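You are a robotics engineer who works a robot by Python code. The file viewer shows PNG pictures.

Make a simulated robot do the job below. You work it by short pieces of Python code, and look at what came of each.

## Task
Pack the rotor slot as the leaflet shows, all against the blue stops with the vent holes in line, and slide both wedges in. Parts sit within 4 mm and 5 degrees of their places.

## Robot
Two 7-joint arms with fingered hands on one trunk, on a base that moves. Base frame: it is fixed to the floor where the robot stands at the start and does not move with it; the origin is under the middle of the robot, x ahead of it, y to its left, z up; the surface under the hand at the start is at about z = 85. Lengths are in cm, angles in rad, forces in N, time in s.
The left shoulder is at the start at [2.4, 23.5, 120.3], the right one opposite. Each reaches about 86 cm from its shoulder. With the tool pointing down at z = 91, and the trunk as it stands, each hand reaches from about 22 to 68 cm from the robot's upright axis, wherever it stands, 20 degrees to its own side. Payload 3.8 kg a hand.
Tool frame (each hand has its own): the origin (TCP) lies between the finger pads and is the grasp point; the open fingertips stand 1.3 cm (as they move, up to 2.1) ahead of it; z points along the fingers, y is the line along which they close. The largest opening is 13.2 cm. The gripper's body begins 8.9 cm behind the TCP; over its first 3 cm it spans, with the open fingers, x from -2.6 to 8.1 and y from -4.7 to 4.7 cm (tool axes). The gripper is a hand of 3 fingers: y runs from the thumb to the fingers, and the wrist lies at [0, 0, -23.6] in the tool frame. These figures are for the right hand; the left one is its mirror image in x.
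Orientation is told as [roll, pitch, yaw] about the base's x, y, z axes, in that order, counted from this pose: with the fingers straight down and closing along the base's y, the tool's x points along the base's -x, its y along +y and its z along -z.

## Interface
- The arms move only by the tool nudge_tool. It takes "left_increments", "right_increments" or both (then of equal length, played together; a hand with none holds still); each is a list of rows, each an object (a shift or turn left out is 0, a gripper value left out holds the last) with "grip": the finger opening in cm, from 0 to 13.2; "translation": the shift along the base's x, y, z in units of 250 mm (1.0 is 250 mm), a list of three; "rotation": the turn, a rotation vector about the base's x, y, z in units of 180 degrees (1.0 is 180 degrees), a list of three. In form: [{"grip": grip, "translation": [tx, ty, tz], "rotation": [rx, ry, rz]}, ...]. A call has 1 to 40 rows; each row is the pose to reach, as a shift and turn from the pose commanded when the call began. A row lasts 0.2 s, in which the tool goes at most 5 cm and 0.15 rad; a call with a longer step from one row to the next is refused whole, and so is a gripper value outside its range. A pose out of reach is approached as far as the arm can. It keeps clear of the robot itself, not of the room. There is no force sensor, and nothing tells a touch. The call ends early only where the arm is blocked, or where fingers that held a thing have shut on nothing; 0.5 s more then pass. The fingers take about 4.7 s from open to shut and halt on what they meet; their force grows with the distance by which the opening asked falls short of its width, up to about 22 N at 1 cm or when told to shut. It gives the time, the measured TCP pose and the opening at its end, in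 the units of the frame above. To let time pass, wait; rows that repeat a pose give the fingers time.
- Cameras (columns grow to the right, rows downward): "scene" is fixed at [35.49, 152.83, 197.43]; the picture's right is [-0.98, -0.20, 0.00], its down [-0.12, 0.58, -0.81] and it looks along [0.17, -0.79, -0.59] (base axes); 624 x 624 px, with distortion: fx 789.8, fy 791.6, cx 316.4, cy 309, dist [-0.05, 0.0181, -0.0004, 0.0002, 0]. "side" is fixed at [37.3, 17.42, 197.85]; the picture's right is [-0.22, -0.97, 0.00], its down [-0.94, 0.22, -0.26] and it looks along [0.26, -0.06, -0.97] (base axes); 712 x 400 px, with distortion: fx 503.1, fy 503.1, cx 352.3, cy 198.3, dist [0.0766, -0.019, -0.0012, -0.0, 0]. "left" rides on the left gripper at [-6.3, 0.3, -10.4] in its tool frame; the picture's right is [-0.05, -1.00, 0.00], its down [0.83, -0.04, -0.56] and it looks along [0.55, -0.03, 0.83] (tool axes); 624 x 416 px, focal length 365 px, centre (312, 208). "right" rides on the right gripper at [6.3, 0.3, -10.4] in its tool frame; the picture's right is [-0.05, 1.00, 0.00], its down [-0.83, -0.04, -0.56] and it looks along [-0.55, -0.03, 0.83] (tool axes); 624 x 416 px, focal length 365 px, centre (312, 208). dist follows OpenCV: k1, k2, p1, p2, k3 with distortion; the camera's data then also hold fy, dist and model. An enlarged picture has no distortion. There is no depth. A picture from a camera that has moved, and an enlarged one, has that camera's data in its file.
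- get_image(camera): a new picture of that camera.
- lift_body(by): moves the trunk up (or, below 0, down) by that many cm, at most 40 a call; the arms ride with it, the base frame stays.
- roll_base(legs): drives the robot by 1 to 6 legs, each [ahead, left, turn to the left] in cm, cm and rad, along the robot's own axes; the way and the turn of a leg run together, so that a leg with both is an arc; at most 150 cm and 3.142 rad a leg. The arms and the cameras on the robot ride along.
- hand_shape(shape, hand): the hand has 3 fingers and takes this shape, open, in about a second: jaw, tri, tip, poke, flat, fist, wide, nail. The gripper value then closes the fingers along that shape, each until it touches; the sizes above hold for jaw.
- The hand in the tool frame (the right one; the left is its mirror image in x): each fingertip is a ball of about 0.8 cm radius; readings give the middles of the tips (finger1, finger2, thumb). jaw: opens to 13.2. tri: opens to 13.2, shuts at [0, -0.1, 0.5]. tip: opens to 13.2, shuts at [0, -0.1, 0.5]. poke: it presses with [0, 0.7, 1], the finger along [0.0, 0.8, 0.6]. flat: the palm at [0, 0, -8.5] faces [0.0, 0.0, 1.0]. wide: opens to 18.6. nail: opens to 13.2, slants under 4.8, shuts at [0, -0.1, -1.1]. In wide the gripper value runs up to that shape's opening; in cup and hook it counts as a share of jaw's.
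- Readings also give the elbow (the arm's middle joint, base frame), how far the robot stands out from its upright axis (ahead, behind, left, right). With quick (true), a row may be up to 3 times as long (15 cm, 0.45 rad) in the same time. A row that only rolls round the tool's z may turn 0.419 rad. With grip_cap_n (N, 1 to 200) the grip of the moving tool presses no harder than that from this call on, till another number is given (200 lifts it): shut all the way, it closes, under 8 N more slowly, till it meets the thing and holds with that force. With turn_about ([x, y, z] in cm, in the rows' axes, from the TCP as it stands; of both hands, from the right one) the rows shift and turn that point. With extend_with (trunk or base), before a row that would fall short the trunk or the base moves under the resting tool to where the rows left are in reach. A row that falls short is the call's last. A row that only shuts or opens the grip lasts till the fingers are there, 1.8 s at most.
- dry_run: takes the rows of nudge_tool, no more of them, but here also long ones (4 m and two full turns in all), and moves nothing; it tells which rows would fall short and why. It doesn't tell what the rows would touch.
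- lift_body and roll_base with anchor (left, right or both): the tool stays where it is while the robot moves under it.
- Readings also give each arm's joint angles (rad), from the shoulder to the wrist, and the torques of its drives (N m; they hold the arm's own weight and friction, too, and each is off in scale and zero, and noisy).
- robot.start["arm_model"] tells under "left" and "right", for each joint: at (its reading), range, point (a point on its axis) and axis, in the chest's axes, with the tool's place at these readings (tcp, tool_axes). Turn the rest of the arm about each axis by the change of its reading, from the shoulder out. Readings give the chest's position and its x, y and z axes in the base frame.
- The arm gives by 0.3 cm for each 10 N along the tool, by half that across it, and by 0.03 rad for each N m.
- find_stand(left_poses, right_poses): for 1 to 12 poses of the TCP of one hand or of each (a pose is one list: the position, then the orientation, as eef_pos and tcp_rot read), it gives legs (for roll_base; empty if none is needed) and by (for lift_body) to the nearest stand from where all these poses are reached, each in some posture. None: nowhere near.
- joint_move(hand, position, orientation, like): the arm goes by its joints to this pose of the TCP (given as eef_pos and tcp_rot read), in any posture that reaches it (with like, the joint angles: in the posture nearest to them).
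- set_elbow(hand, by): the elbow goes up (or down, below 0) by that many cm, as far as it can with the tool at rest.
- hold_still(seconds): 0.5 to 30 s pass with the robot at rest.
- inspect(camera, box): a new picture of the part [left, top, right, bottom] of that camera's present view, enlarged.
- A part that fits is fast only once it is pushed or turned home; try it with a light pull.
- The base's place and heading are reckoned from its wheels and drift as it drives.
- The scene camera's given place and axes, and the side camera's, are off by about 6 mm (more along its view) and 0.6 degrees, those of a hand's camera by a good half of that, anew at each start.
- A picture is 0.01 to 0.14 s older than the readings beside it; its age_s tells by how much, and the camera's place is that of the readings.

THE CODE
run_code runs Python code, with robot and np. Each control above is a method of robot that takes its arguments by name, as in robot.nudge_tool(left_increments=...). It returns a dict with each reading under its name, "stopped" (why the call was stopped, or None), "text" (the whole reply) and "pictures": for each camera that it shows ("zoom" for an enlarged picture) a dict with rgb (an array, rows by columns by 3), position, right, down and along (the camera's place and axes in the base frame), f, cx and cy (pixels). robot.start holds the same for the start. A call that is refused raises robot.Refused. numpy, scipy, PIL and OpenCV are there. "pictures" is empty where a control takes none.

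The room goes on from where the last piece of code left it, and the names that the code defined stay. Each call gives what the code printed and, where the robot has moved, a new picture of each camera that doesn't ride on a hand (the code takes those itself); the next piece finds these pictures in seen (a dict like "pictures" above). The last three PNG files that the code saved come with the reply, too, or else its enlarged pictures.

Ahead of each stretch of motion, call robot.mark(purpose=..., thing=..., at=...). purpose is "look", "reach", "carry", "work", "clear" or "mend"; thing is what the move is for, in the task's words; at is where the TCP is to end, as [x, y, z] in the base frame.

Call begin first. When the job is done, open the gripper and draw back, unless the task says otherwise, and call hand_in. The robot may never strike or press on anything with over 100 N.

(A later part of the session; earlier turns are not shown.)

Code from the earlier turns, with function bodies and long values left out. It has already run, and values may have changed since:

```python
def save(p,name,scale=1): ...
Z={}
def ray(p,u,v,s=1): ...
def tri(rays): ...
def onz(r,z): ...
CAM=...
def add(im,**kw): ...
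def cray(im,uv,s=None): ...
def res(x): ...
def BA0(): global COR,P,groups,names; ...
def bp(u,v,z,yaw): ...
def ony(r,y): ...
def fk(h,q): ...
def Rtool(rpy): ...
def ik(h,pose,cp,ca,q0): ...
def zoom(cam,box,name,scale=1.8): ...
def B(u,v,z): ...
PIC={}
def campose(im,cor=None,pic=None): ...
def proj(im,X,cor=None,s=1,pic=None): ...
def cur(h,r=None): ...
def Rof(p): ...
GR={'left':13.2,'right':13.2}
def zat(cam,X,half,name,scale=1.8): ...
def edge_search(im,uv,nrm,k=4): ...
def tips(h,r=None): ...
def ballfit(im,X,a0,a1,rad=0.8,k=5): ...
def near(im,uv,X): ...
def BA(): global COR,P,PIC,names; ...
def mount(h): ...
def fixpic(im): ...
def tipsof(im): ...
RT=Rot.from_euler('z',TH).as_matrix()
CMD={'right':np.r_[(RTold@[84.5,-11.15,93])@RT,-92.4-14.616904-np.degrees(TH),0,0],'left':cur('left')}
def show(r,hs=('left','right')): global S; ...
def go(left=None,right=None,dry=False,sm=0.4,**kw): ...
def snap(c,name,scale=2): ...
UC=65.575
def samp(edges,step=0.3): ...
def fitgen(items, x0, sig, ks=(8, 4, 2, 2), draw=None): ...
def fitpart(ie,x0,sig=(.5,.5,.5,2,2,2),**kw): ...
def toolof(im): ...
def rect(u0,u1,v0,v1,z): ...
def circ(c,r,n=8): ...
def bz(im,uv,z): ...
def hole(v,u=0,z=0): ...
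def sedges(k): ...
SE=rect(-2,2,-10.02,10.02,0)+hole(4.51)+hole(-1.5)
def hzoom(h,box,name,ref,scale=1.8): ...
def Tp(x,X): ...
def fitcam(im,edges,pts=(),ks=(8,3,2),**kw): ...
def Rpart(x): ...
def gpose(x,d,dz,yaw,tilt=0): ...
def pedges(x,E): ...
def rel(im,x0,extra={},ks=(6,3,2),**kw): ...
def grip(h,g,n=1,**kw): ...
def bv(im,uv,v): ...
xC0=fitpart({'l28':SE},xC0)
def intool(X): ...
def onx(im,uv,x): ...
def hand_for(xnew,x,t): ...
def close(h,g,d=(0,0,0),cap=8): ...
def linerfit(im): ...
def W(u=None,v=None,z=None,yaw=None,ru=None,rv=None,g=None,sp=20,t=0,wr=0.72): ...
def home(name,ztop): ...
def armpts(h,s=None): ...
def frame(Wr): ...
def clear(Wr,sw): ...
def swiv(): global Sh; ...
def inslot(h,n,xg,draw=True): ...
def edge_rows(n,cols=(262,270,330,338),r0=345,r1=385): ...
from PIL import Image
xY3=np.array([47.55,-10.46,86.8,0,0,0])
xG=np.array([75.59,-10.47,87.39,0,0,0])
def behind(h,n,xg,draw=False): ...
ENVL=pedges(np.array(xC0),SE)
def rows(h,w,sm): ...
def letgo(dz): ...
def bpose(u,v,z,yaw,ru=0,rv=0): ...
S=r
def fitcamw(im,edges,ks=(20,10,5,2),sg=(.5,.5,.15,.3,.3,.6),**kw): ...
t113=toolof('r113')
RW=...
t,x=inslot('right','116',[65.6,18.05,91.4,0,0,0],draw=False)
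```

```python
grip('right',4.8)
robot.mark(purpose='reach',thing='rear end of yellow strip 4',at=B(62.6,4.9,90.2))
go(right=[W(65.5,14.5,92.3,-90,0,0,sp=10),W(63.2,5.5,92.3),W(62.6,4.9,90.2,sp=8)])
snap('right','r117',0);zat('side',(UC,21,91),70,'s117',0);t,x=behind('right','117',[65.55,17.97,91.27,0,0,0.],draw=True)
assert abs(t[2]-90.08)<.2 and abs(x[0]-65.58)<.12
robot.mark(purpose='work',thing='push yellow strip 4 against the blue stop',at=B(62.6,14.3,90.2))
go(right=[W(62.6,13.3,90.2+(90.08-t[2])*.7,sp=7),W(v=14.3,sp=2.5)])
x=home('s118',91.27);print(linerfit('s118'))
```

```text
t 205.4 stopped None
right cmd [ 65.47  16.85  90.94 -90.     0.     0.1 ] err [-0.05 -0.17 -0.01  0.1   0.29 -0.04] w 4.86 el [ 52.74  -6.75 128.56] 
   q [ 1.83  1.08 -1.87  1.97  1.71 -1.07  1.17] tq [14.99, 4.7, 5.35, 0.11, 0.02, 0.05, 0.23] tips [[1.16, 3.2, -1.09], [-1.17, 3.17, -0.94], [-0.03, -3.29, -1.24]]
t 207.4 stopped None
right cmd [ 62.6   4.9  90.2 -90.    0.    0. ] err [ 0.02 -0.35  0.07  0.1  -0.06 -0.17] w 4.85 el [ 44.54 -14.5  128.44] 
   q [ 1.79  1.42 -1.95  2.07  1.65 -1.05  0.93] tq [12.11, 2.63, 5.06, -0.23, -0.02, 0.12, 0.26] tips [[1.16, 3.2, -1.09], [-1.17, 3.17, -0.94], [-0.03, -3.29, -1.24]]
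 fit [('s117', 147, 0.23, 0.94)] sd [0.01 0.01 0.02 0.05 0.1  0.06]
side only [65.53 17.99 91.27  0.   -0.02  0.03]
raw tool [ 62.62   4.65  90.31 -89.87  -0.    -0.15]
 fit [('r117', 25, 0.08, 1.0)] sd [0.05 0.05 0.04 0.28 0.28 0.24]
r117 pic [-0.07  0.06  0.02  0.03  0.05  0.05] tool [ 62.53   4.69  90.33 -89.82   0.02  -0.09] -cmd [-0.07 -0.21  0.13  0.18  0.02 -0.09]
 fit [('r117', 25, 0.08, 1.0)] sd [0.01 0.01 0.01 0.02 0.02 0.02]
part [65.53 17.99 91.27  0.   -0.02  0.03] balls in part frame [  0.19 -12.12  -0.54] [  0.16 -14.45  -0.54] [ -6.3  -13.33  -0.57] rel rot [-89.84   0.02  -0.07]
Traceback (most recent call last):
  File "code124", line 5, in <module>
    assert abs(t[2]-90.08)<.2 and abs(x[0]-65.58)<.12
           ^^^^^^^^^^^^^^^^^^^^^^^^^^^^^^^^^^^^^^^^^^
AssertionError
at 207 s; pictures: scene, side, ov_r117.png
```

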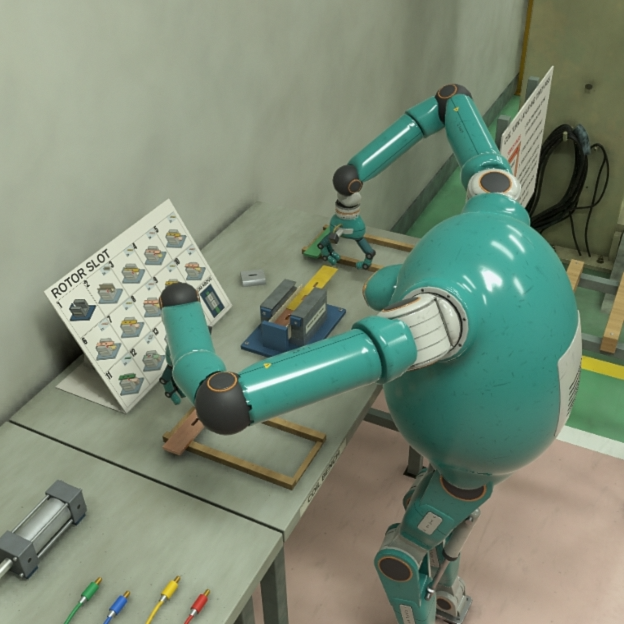

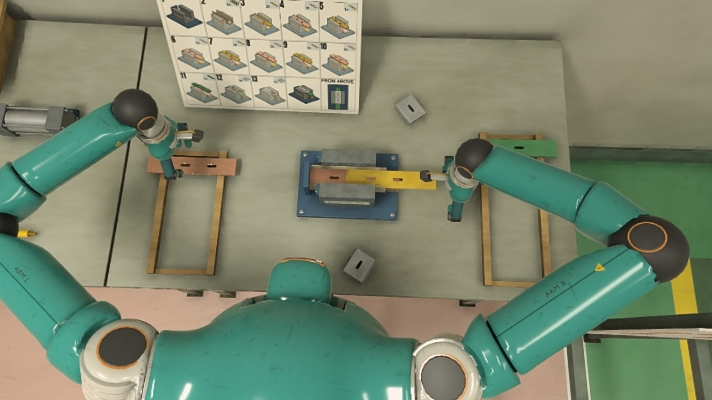

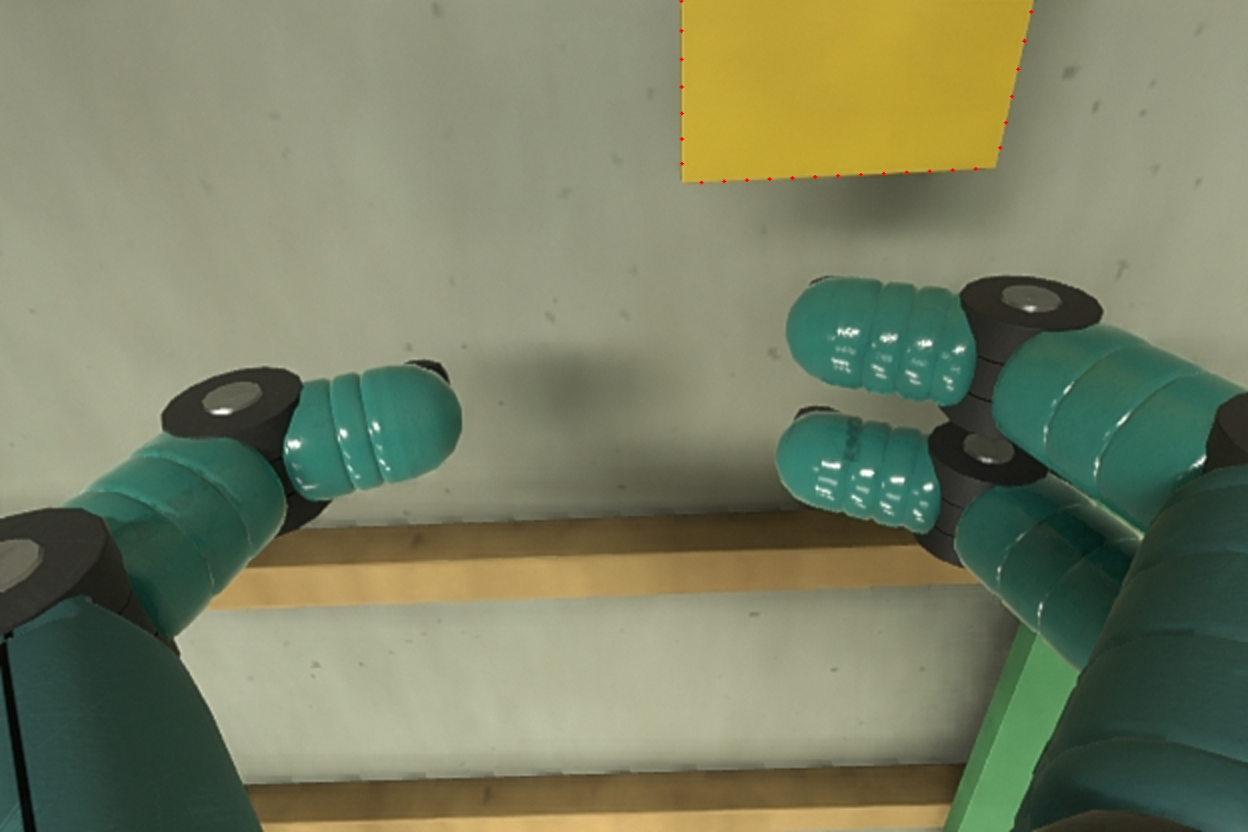

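```python
robot.mark(purpose='work',thing='push yellow strip 4 against the blue stop',at=B(62.6,14.35,90.0))
go(right=[W(62.6,5.9,90.0,sp=6),W(62.6,13.3,90.05,sp=7),W(v=14.35,sp=2.5)])
x=home('s118',91.27);print(linerfit('s118'))
x=rel('l110',np.array(xC0),sig=(.05,.05,.02,.1,.1,.2));print(toolof('l110'),CMD['left'])
```

```text
t 209.9 stopped None
right cmd [ 62.6   14.35  90.05 -90.     0.     0.  ] err [ 0.04 -0.22  0.18  0.1  -0.17 -0.17] w 4.87 el [ 50.68  -9.22 128.25] 
   q [ 1.81  1.17 -1.89  2.09  1.63 -1.05  1.21] tq [13.78, 3.28, 5.45, 0.15, 0.06, 0.4, 0.2] tips [[1.16, 3.2, -1.09], [-1.17, 3.17, -0.94], [-0.03, -3.29, -1.24]]
 fit [('s118', 123, 0.19, 0.93)] sd [0.01 0.01 0.03 0.1  0.1  0.07]
top part [65.51 26.14 91.27 -0.   -0.01  0.19]
 fit [('s118', 54, 0.09, 0.98)] sd [0.01 0.08]
[65.58  0.12]
 fit [('l110', 129, 0.12, 1.0)] sd [0.01 0.02 0.02 0.09 0.1  0.07]
part [ 68.41  63.84  87.26  -0.06  -0.2  180.4 ] balls in part frame [-3.33  0.4   4.76] [-3.31 -2.05  4.79] [ 3.49 -0.83  4.85] rel rot [90.38  0.21  0.04]
[ 68.34  64.66  92.52 -89.21  -0.16   0.16] [ 68.43  64.53  92.57 -89.33  -0.17   0.17]
at 210 s; pictures: scene, side, ov_s118.png
```

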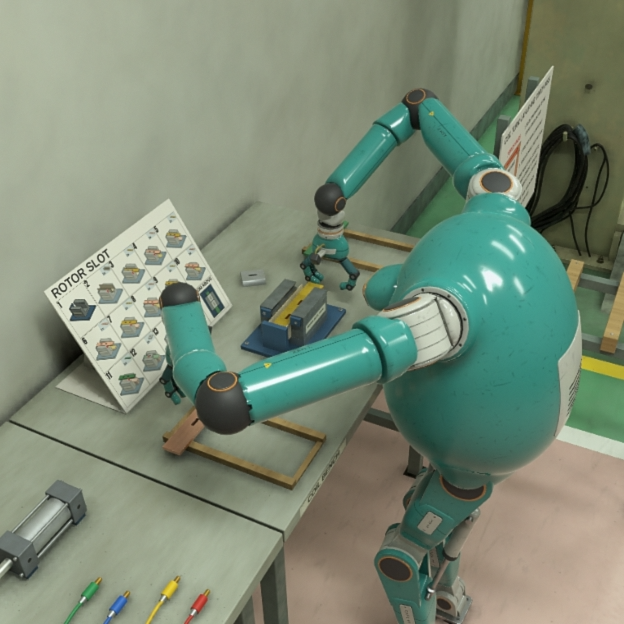

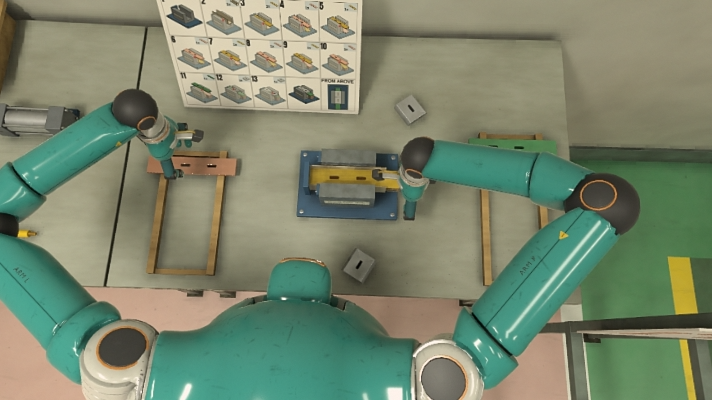

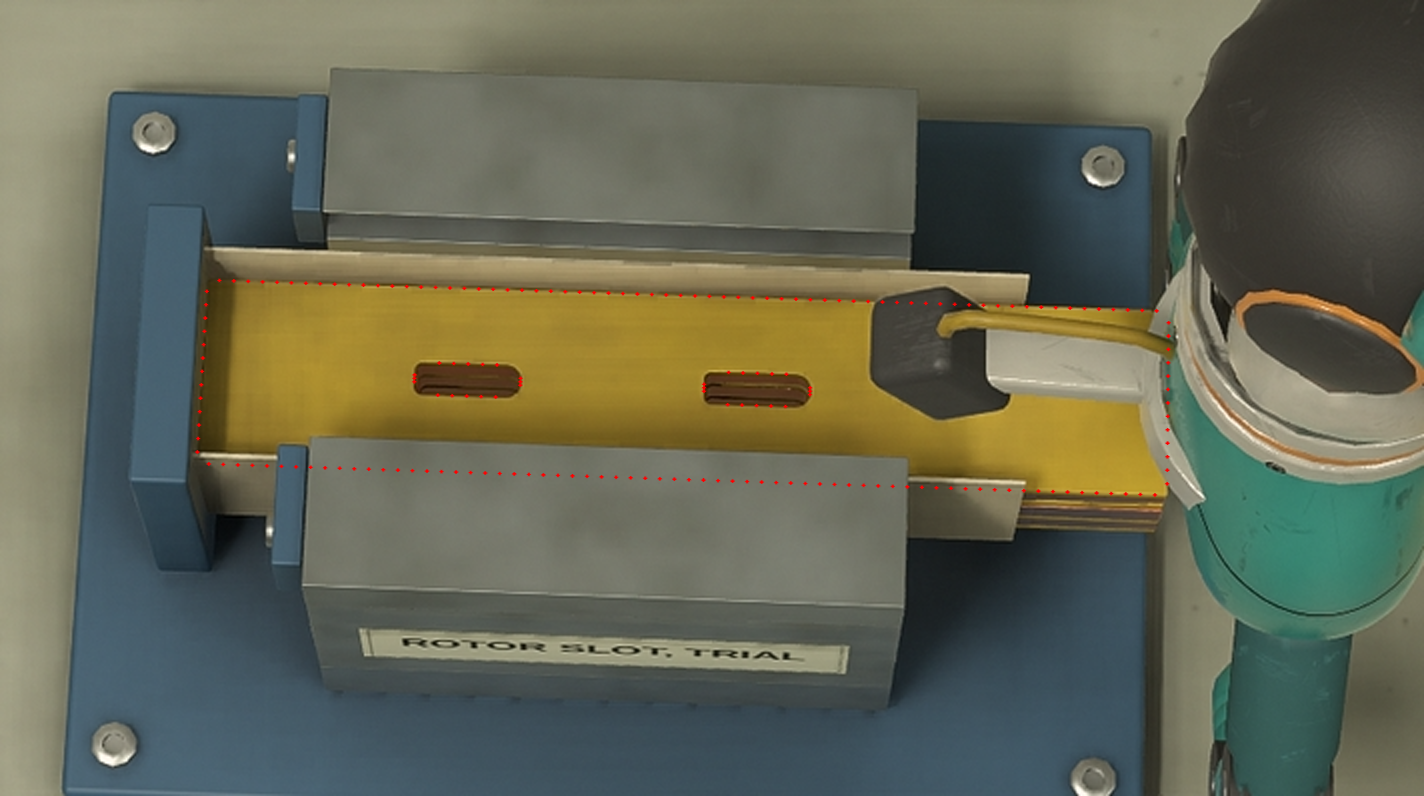

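```python
robot.mark(purpose='reach',thing='copper bar 4',at=B(68.5,64.5,87.3))
go(left=[W(68.5,64.5,88.6,-89.7,0,0.1,sp=8),W(z=87.3,sp=4)],right=[W(62.6,3.2,90.2,-90,20,0,sp=12)])
snap('left','l119',0);tl=fitcam('l119',ENVL,ks=(8,3,2));x=rel('l119',np.array(xC0),sig=(.05,.05,.02,.1,.1,.2))
dz=87.26-tl[2];du=68.41-tl[0];print(du,dz);assert abs(dz)<.25 and abs(du)<.25
close('left',2.0,d=(du,0,dz) if max(abs(dz),abs(du))>.1 else (0,0,0),cap=200)
snap('left','l120',0)
robot.mark(purpose='carry',thing='copper bar 4',at=B(65.6,17.1,92.2))
assert 3.3<S['left_gripper_width']<3.7
go(left=[W(z=89.2,ru=-2.1,sp=4)])
snap('left','l121',0);PIC['l121']=np.zeros(6);t121=toolof('l121');print(t121)
x121=rel('l121',np.r_[t121[0]+.08,t121[1]-.78,t121[2]-.02,0,0,180.3],ks=(8,4,2),draw=True)
print(edge_rows('l120'),edge_rows('l121'))
```

```text
t 211.6 stopped None
left cmd [ 68.5  64.5  87.3 -89.7   0.    0.1] err [ 0.08 -0.11 -0.08 -0.15 -0.06  0.13] w 5.14 el [ 46.23  84.02 114.9 ] 
   q [ 1.09  1.2  -1.06  1.8  -1.71  1.46 -2.32] tq [11.65, 7.69, 5.72, 1.61, -0.12, -0.22, -0.03] tips [[-1.24, 3.4, 0.66], [1.21, 3.4, 0.46], [0.03, -3.41, 0.44]]
right cmd [ 62.6   3.2  90.2 -90.   20.    0. ] err [ 0.16 -0.12  0.23  0.    0.11  0.05] w 4.87 el [ 39.7  -17.65 126.64] 
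   q [ 1.57  1.59 -1.81  1.94  2.03 -0.9   0.41] tq [10.6, 4.33, 5.62, -0.04, 0.2, 0.08, 0.25] tips [[1.16, 3.2, -1.09], [-1.17, 3.17, -0.94], [-0.03, -3.29, -1.24]]
 fit [('l119', 135, 0.11, 0.98)] sd [0.05 0.03 0.03 0.13 0.25 0.05]
l119 pic [-0.06  0.17 -0.07  0.08  0.03  0.17] tool [ 68.47  64.59  87.22 -89.68  -0.02   0.32] -cmd [-0.03  0.09 -0.08  0.02 -0.02  0.22]
 fit [('l119', 135, 0.11, 0.98)] sd [0.   0.02 0.01 0.08 0.1  0.05]
part [ 68.41  63.83  87.26  -0.07  -0.21 180.4 ] balls in part frame [-3.46  0.49 -0.54] [-3.46 -1.96 -0.51] [ 3.35 -0.79 -0.43] rel rot [89.92  0.09 -0.11]
-0.058774404046232576 0.03586530695162082
t 212.7 stopped None
left cmd [ 68.5  64.5  87.3 -89.7   0.    0.1] err [ 0.09 -0.11 -0.13 -0.2  -0.11  0.13] w 3.59 el [ 46.23  84.02 114.9 ] 
   q [ 1.09  1.2  -1.06  1.8  -1.71  1.45 -2.32] tq [12.27, 8.43, 6.75, 1.69, -0.19, -0.32, 0.06] tips [[-1.13, 2.51, 0.5], [1.18, 2.57, 0.53], [0.01, -2.62, 0.35]]
t 214.1 stopped None
left cmd [ 68.5  64.5  89.2 -89.7  -2.1   0.1] err [ 0.23  0.04  0.12 -0.43  0.32 -0.1 ] w 3.6 el [ 46.2   84.7  116.02] 
   q [ 1.1   1.23 -1.02  1.81 -1.66  1.46 -2.34] tq [14.05, 9.35, 7.5, 1.69, 0.07, -0.09, 0.03] tips [[-1.13, 2.51, 0.5], [1.18, 2.57, 0.53], [0.01, -2.62, 0.35]]
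[ 68.66  64.52  89.31 -90.06  -1.77   0.04]
 fit [('l121', 134, 0.13, 0.94)] sd [0.01 0.02 0.02 0.14 0.7  0.05]
part [ 68.69  63.73  89.38  -0.02  -0.47 179.77] balls in part frame [-2.48  0.35 -0.52] [-2.54 -1.96 -0.56] [ 2.65 -0.78 -0.49] rel rot [90.17  1.79  0.45]
[359.9  360.33 362.5  362.69] [364.14 364.38 367.28 367.52]
at 214 s; pictures: scene, side, ov_l121.png
```

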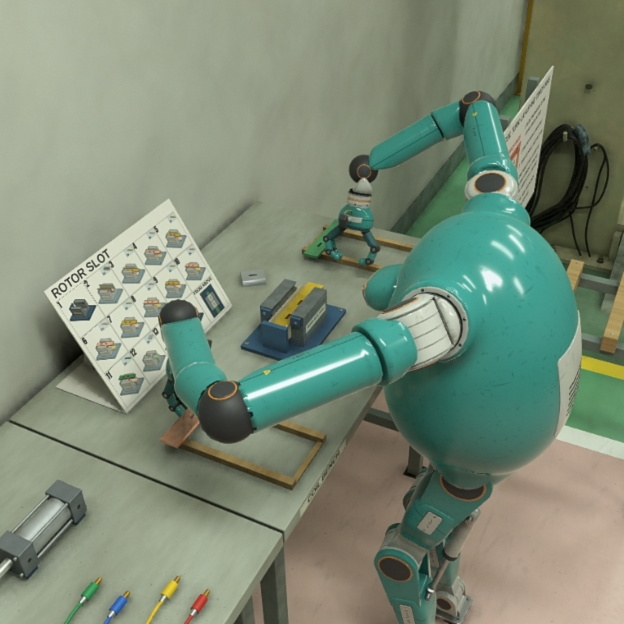

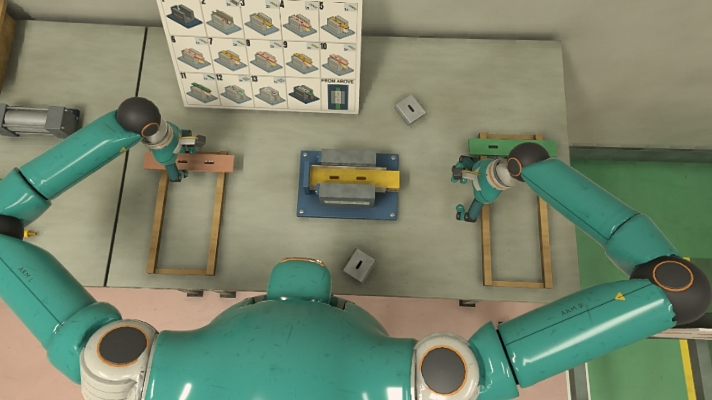

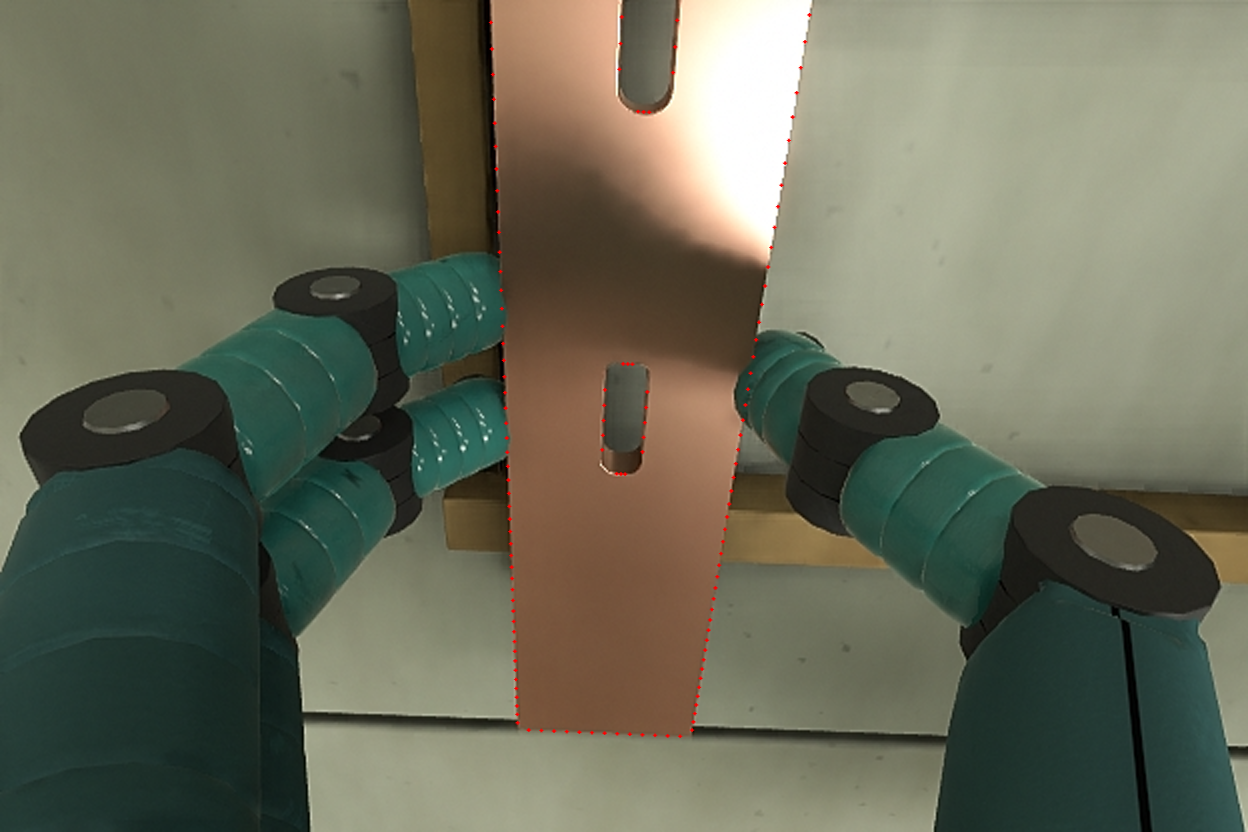

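```python
def dry(left=None,right=None,sm=0.4):
    R={h:rows(h,w,sm)[0] for h,w in(('left',left),('right',right)) if w};n=max(len(v) for v in R.values())
    tx=robot.dry_run(**{h+'_increments':v+[v[-1]]*(n-len(v)) for h,v in R.items()})['text'];print(n,tx.split('\n')[0]);assert 'fall short' not in tx,tx
p=hand_for(np.array([65.59,17.78,95.6,0,0,0.1]),x121,t121)-np.array([0.05,-.09,-.03,-.1,0.,.3]);print(p)
LW=[W(67.5,63,92,-75,sp=8),W(64.5,47,97.4,35,1.0,-1.0),W(p[0],25,97.2,*p[3:],sp=18),W(*p,sp=8)]
dry(left=LW,sm=.6)
go(left=LW,sm=0.6)
t,x=inslot('left','122',[65.61,17.78,95.6,0,0,0.15]);print(edge_rows('l122'))
```

```text
[65.58 17.08 95.56 90.37  1.78  0.15]
31 every row is in reach
t 220.6 stopped None
left cmd [65.58 17.08 95.56 90.37  1.78  0.15] err [-0.   -0.1  -0.01 -0.13  0.05 -0.14] w 3.6 el [ 56.11  44.61 118.02] 
   q [ 1.73 -0.02 -1.18  1.   -1.69  1.65  1.35] tq [16.33, 6.33, 5.79, 2.1, -0.11, -0.07, 0.13] tips [[-1.13, 2.51, 0.5], [1.18, 2.57, 0.53], [0.02, -2.59, 0.34]]
 fit [('l122', 150, 0.12, 0.96)] sd [0.04 0.01 0.02 0.06 0.13 0.04]
l122 pic [ 0.03  0.1  -0.08  0.13  0.06  0.07] tool [65.55 17.11 95.44 90.25  1.87  0.11] -cmd [-0.02  0.03 -0.12 -0.11  0.08 -0.04]
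 fit [('l122', 132, 0.32, 0.82), ('s122', 149, 0.28, 0.81)] sd [0.   0.01 0.02 0.11 0.47 0.05]
part [65.52 17.92 95.56  0.37 -0.85  0.09] balls in part frame [-2.49  0.33 -0.54] [-2.55 -1.98 -0.57] [ 2.61 -0.81 -0.56] rel rot [90.16  1.5   0.96]
[363.54 363.95 367.24 378.74]
at 221 s; pictures: scene, side, ov_l122.png, ov_s122.png
```

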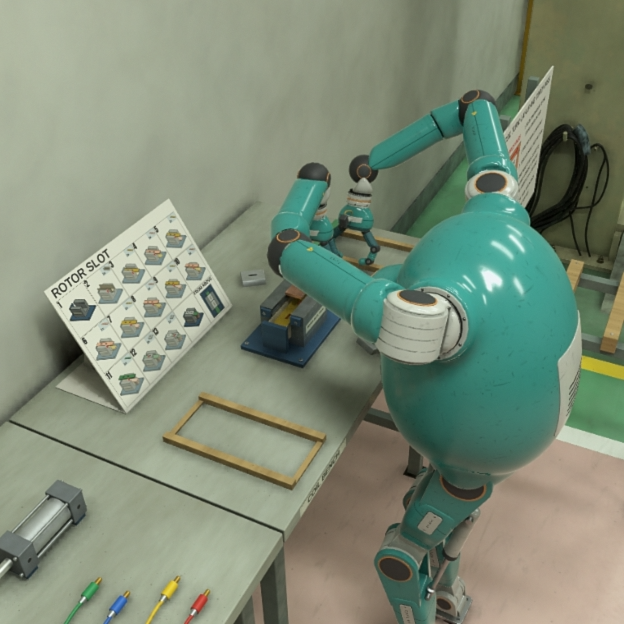

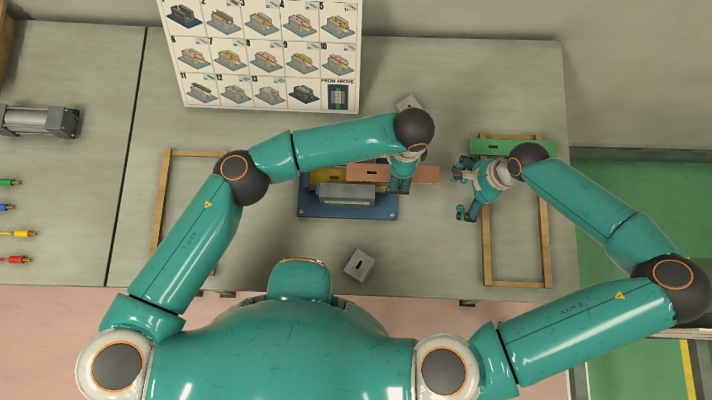

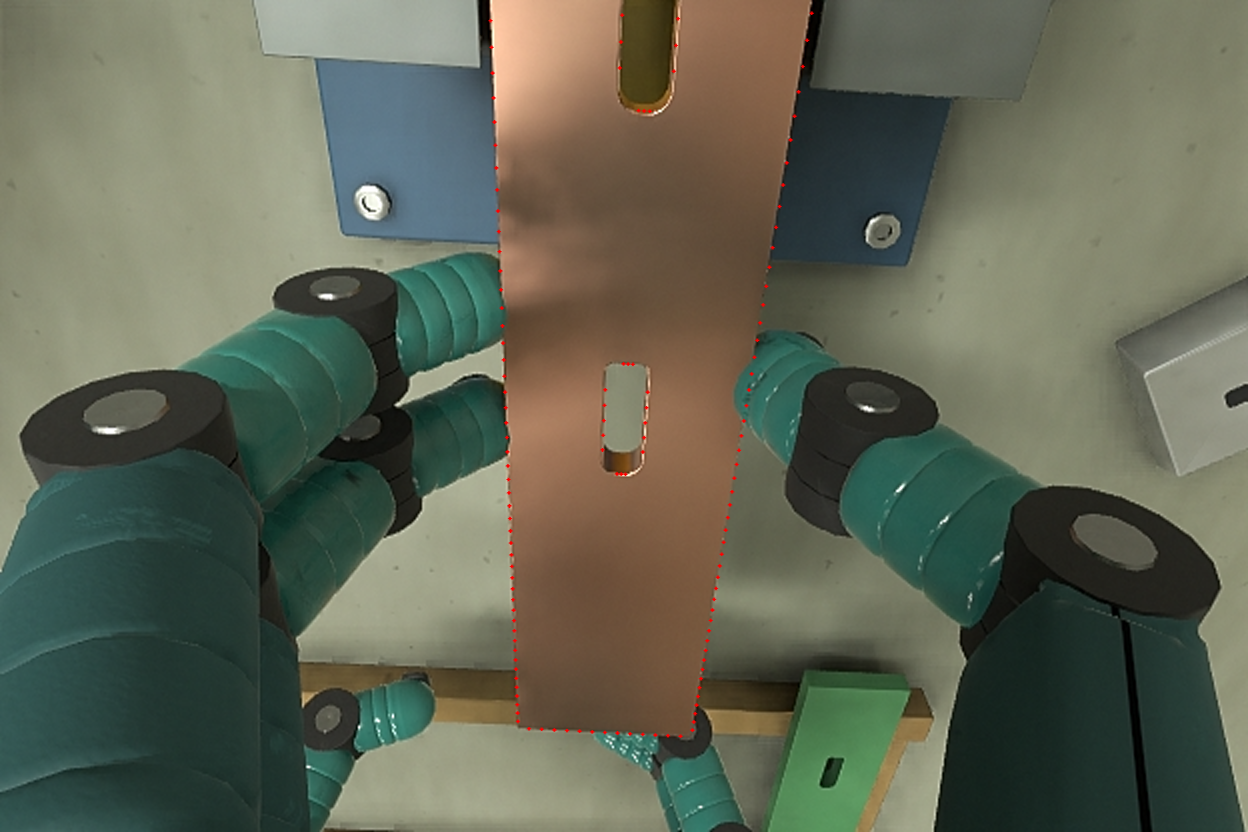

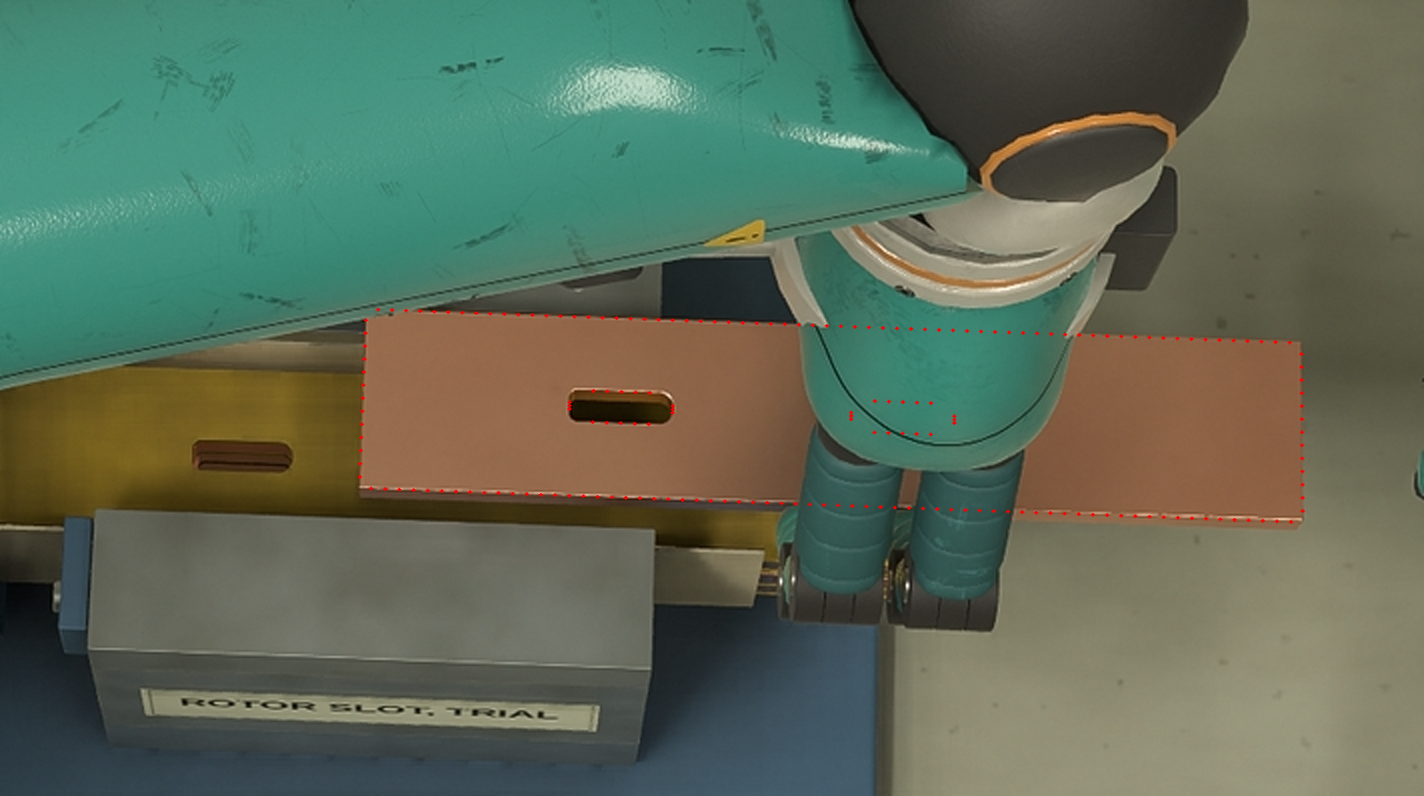

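```python
go(left=[W(65.63,16.98,94.6,90.35,1.4,0.6,sp=4),W(z=93.45,sp=4)])
t,x=inslot('left','123',[65.59,17.8,93.45,0,0,0.1],draw=False)
assert abs(x[0]-65.595)<.08 and abs(x[0]-np.radians(x[5])*10-65.58)<.1
go(left=[W(CMD['left'][0]+(65.595-x[0])*.6,z=CMD['left'][2]-(x[2]-92.25),sp=3)])
t,x=inslot('left','124',[65.59,17.8,92.25,0,0,0.1],draw=False);print(edge_rows('l124'))
```

```text
t 222.1 stopped None
left cmd [65.63 16.98 93.45 90.35  1.4   0.6 ] err [-0.07 -0.21 -0.07 -0.16  0.03 -0.08] w 3.6 el [ 55.96  44.51 117.12] 
   q [ 1.7  -0.03 -1.2   0.98 -1.7   1.61  1.34] tq [16.79, 5.52, 5.8, 1.65, -0.05, 0.02, 0.0] tips [[-1.13, 2.51, 0.5], [1.18, 2.57, 0.53], [0.02, -2.59, 0.34]]
 fit [('l123', 121, 0.17, 0.91)] sd [0.04 0.01 0.02 0.05 0.13 0.04]
l123 pic [ 0.13  0.09 -0.01  0.1   0.09  0.1 ] tool [65.66 16.98 93.33 90.27  1.52  0.57] -cmd [ 0.03 -0.   -0.12 -0.08  0.12 -0.03]
 fit [('l123', 130, 0.3, 0.83), ('s123', 149, 0.2, 0.81)] sd [0.   0.01 0.02 0.13 0.46 0.05]
part [65.62 17.76 93.41 -0.12 -0.62  0.1 ] balls in part frame [-2.49  0.35 -0.49] [-2.54 -1.96 -0.53] [ 2.62 -0.78 -0.53] rel rot [90.18  1.64  1.19]
t 223.2 stopped None
left cmd [65.62 16.98 92.29 90.35  1.4   0.6 ] err [ 0.06 -0.12 -0.04 -0.16  0.03 -0.08] w 3.6 el [ 56.12  44.28 116.35] 
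   q [ 1.68 -0.04 -1.22  0.98 -1.71  1.59  1.33] tq [16.44, 6.18, 5.33, 2.17, -0.31, 0.01, 0.09] tips [[-1.13, 2.51, 0.5], [1.18, 2.57, 0.53], [0.02, -2.59, 0.34]]
 fit [('l124', 96, 0.23, 0.88)] sd [0.03 0.01 0.01 0.05 0.13 0.04]
l124 pic [ 0.07  0.1  -0.02  0.08  0.07  0.12] tool [65.72 17.05 92.22 90.3   1.51  0.62] -cmd [ 0.11  0.07 -0.07 -0.05  0.11  0.02]
 fit [('l124', 114, 0.42, 0.64), ('s124', 121, 0.42, 0.8)] sd [0.01 0.01 0.02 0.13 0.5  0.05]
part [65.71 17.83 92.5   1.25 -0.03 -0.03] balls in part frame [-2.5   0.34 -0.73] [-2.55 -1.97 -0.71] [ 2.6  -0.79 -0.69] rel rot [90.32  0.25  0.65]
[363.39 363.58 366.25 366.82]
at 223 s; pictures: scene, side, 420_zoom.png, 423_zoom.png
```

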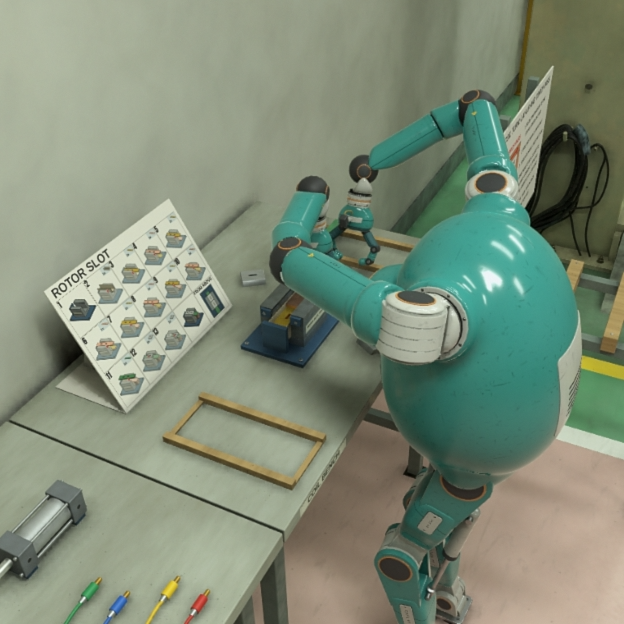

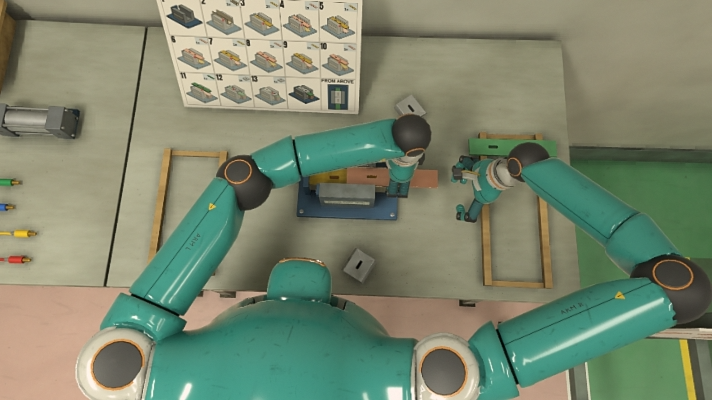

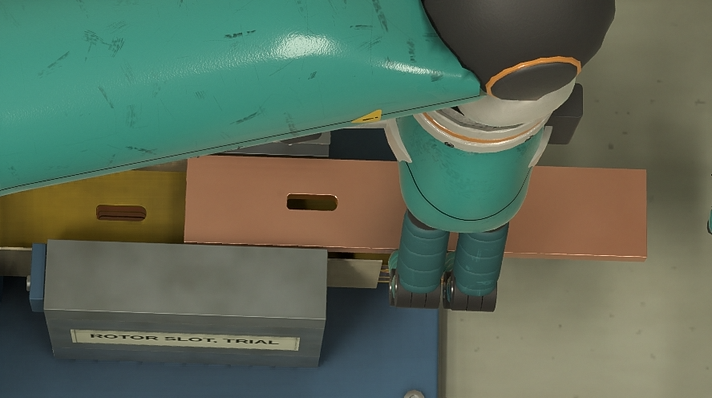

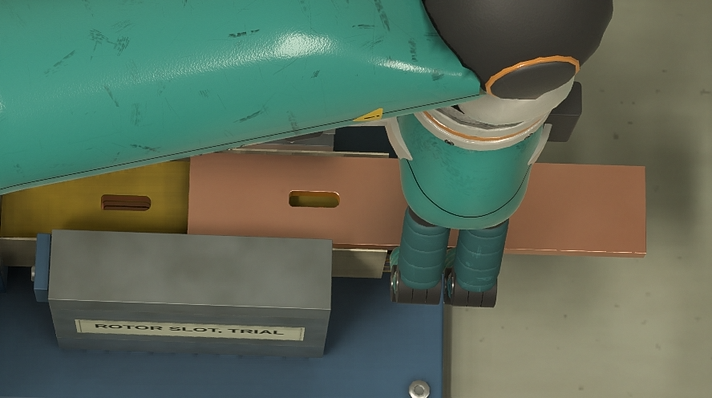

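```python
r=robot.nudge_tool(left_increments=[{'grip':g,'translation':[float(a) for a in RT@np.array([-.08,0,-.28])*k/25]} for g,k in((3.2,.3),(3.2,.6),(5.2,.9),(5.2,1))]);GR['left']=5.2;CMD['left'][:3]+=[-.08,0,-.28];show(r,['left'])
assert r['left_gripper_width']>4.7
robot.mark(purpose='clear',thing='copper bar 4',at=B(65.4,17.5,98.5))
go(left=[W(65.55,16.7,95,90,1,0,sp=10),W(65.4,17.5,98.5,88,0,0,sp=14)],right=[W(62.6,5.1,90.15,sp=4)])
snap('right','r125',0);zat('side',(UC,21,92),70,'s125',0);t,x=behind('right','125',[65.65,17.8,91.97,0,0,0.],draw=True)
```

```text
t 225.0 stopped None
left cmd [65.54 16.98 92.01 90.35  1.4   0.6 ] err [ 0.03 -0.14  0.03 -0.16  0.03 -0.08] w 5.04 el [ 55.82  44.46 116.42] 
   q [ 1.68 -0.04 -1.22  0.98 -1.71  1.59  1.34] tq [14.29, 4.89, 4.53, 1.93, -0.06, -0.02, 0.07] tips [[-1.21, 3.32, 0.53], [1.22, 3.4, 0.43], [-0.07, -3.47, 0.55]]
t 226.4 stopped None
left cmd [65.4 17.5 98.5 88.   0.   0. ] err [-0.11  0.01 -0.22 -0.23  0.    0.06] w 5.04 el [ 57.11  46.04 119.53] 
   q [ 1.76  0.04 -1.15  1.09 -1.65  1.66  1.34] tq [14.85, 5.56, 5.28, 1.66, -0.01, 0.03, 0.05] tips [[-1.21, 3.32, 0.53], [1.22, 3.4, 0.43], [-0.07, -3.47, 0.55]]
right cmd [ 62.6    5.1   90.15 -90.    20.     0.  ] err [ 0.07 -0.11  0.06  0.   -0.    0.05] w 4.87 el [ 40.49 -17.15 126.56] 
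   q [ 1.62  1.56 -1.85  1.97  2.   -0.87  0.48] tq [11.54, 5.02, 5.35, 0.32, 0.29, 0.14, 0.14] tips [[1.16, 3.2, -1.09], [-1.17, 3.17, -0.94], [-0.03, -3.29, -1.24]]
 fit [('s125', 127, 0.8, 0.5)] sd [0.01 0.02 0.02 0.05 0.1  0.08]
side only [65.72 17.76 91.97  0.   -0.   -1.59]
raw tool [ 62.72   5.01  90.11 -89.95  20.04   0.09]
 fit [('r125', 26, 0.67, 0.81)] sd [0.05 0.05 0.06 0.28 0.28 0.28]
r125 pic [-0.15  0.08  0.13  0.07  0.06 -0.12] tool [ 62.53   5.07  90.23 -90.08  20.09   0.13] -cmd [-0.07 -0.03  0.08 -0.08  0.09  0.13]
 fit [('r125', 26, 0.66, 0.81)] sd [0.01 0.01 0.01 0.02 0.02 0.02]
part [65.72 17.76 91.97  0.   -0.   -1.59] balls in part frame [  0.34 -11.74  -0.97] [  0.37 -13.93  -1.77] [ -6.12 -13.02  -1.38] rel rot [-88.39  20.08   0.71]
at 226 s; pictures: scene, side, ov_r125.png
```

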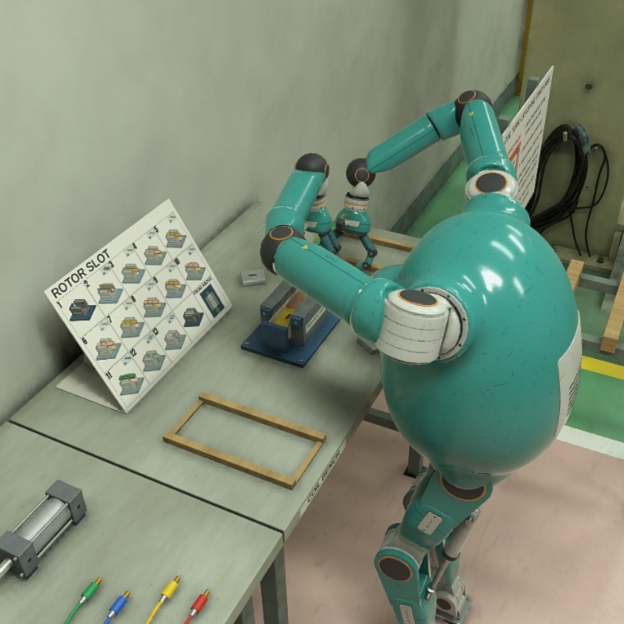

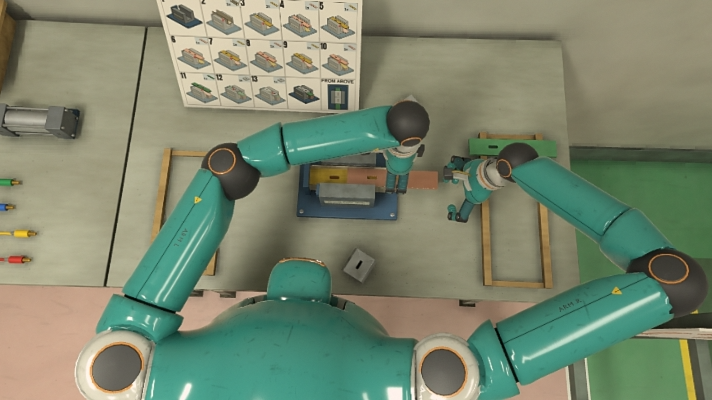

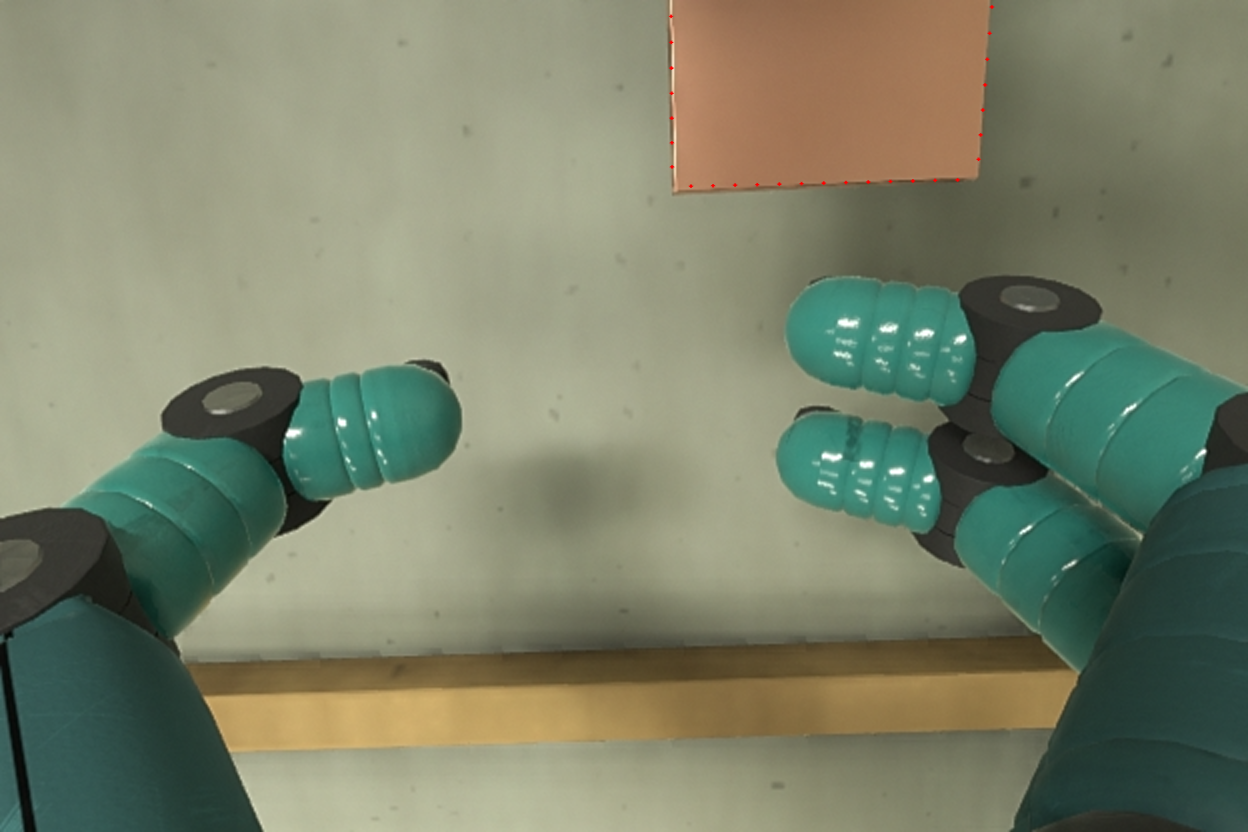

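```python
save(Z['s125'],'s125.png',1.6)
def crop(n,box,k,name):
    Image.fromarray(Z[n]['rgb']).crop(box).resize(((box[2]-box[0])*k,(box[3]-box[1])*k),Image.BICUBIC).point(lambda v:int(255*(v/255)**.7)).save(name)
crop('r80',(160,240,490,416),4,'c1.png')
print([k for k in Z if CAM.get(k) in('left','right')])
snap('left','l125',1.8)
```

```text
['left0', 'right0', 'left1', 'right1', 'right2', 't1', 't2', 'r3', 'r4', 'l4', 'r5', 'r6', 'r7', 'r8', 'r9', 'r9z', 'r11', 'r12', 'r13', 'r14', 'r15', 'r16', 'r17', 'r18', 'r19', 'r20', 'r22', 'r23', 'n1', 'n2', 'l24', 'l25', 'l26', 'l27', 'l28', 'r29', 'r30', 'r30z', 'r31', 'r32', 'r33', 'r34', 'r35', 'r35z', 'r36', 'r37', 'r38', 'r39', 'r40', 'l41', 'l42', 'l43', 'l44', 'l45', 'r45', 'l46', 'l47', 'r47', 'r48', 'l48', 'r49', 'r50', 'r51', 'r52', 'r53', 'r54', 'r55', 'r56', 'r57', 'r80', 'l80', 'r81', 'r82', 'l84', 'l85', 'l86', 'l87', 'l88', 'l89', 'l90', 'l91', 'r91', 'l92', 'r93', 'r95', 'r96', 'r97', 'r98', 'r99', 'r100', 'r101', 'l102', 'l103', 'l104', 'l105', 'l106', 'l107', 'r108', 'l110', 'r110', 'r111', 'r112', 'r113', 'r114', 'r115', 'r116', 'r117', 'l119', 'l120', 'l121', 'l122', 'l123', 'l124', 'r125']
at 226 s; pictures: s125.png, c1.png, l125.png
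```

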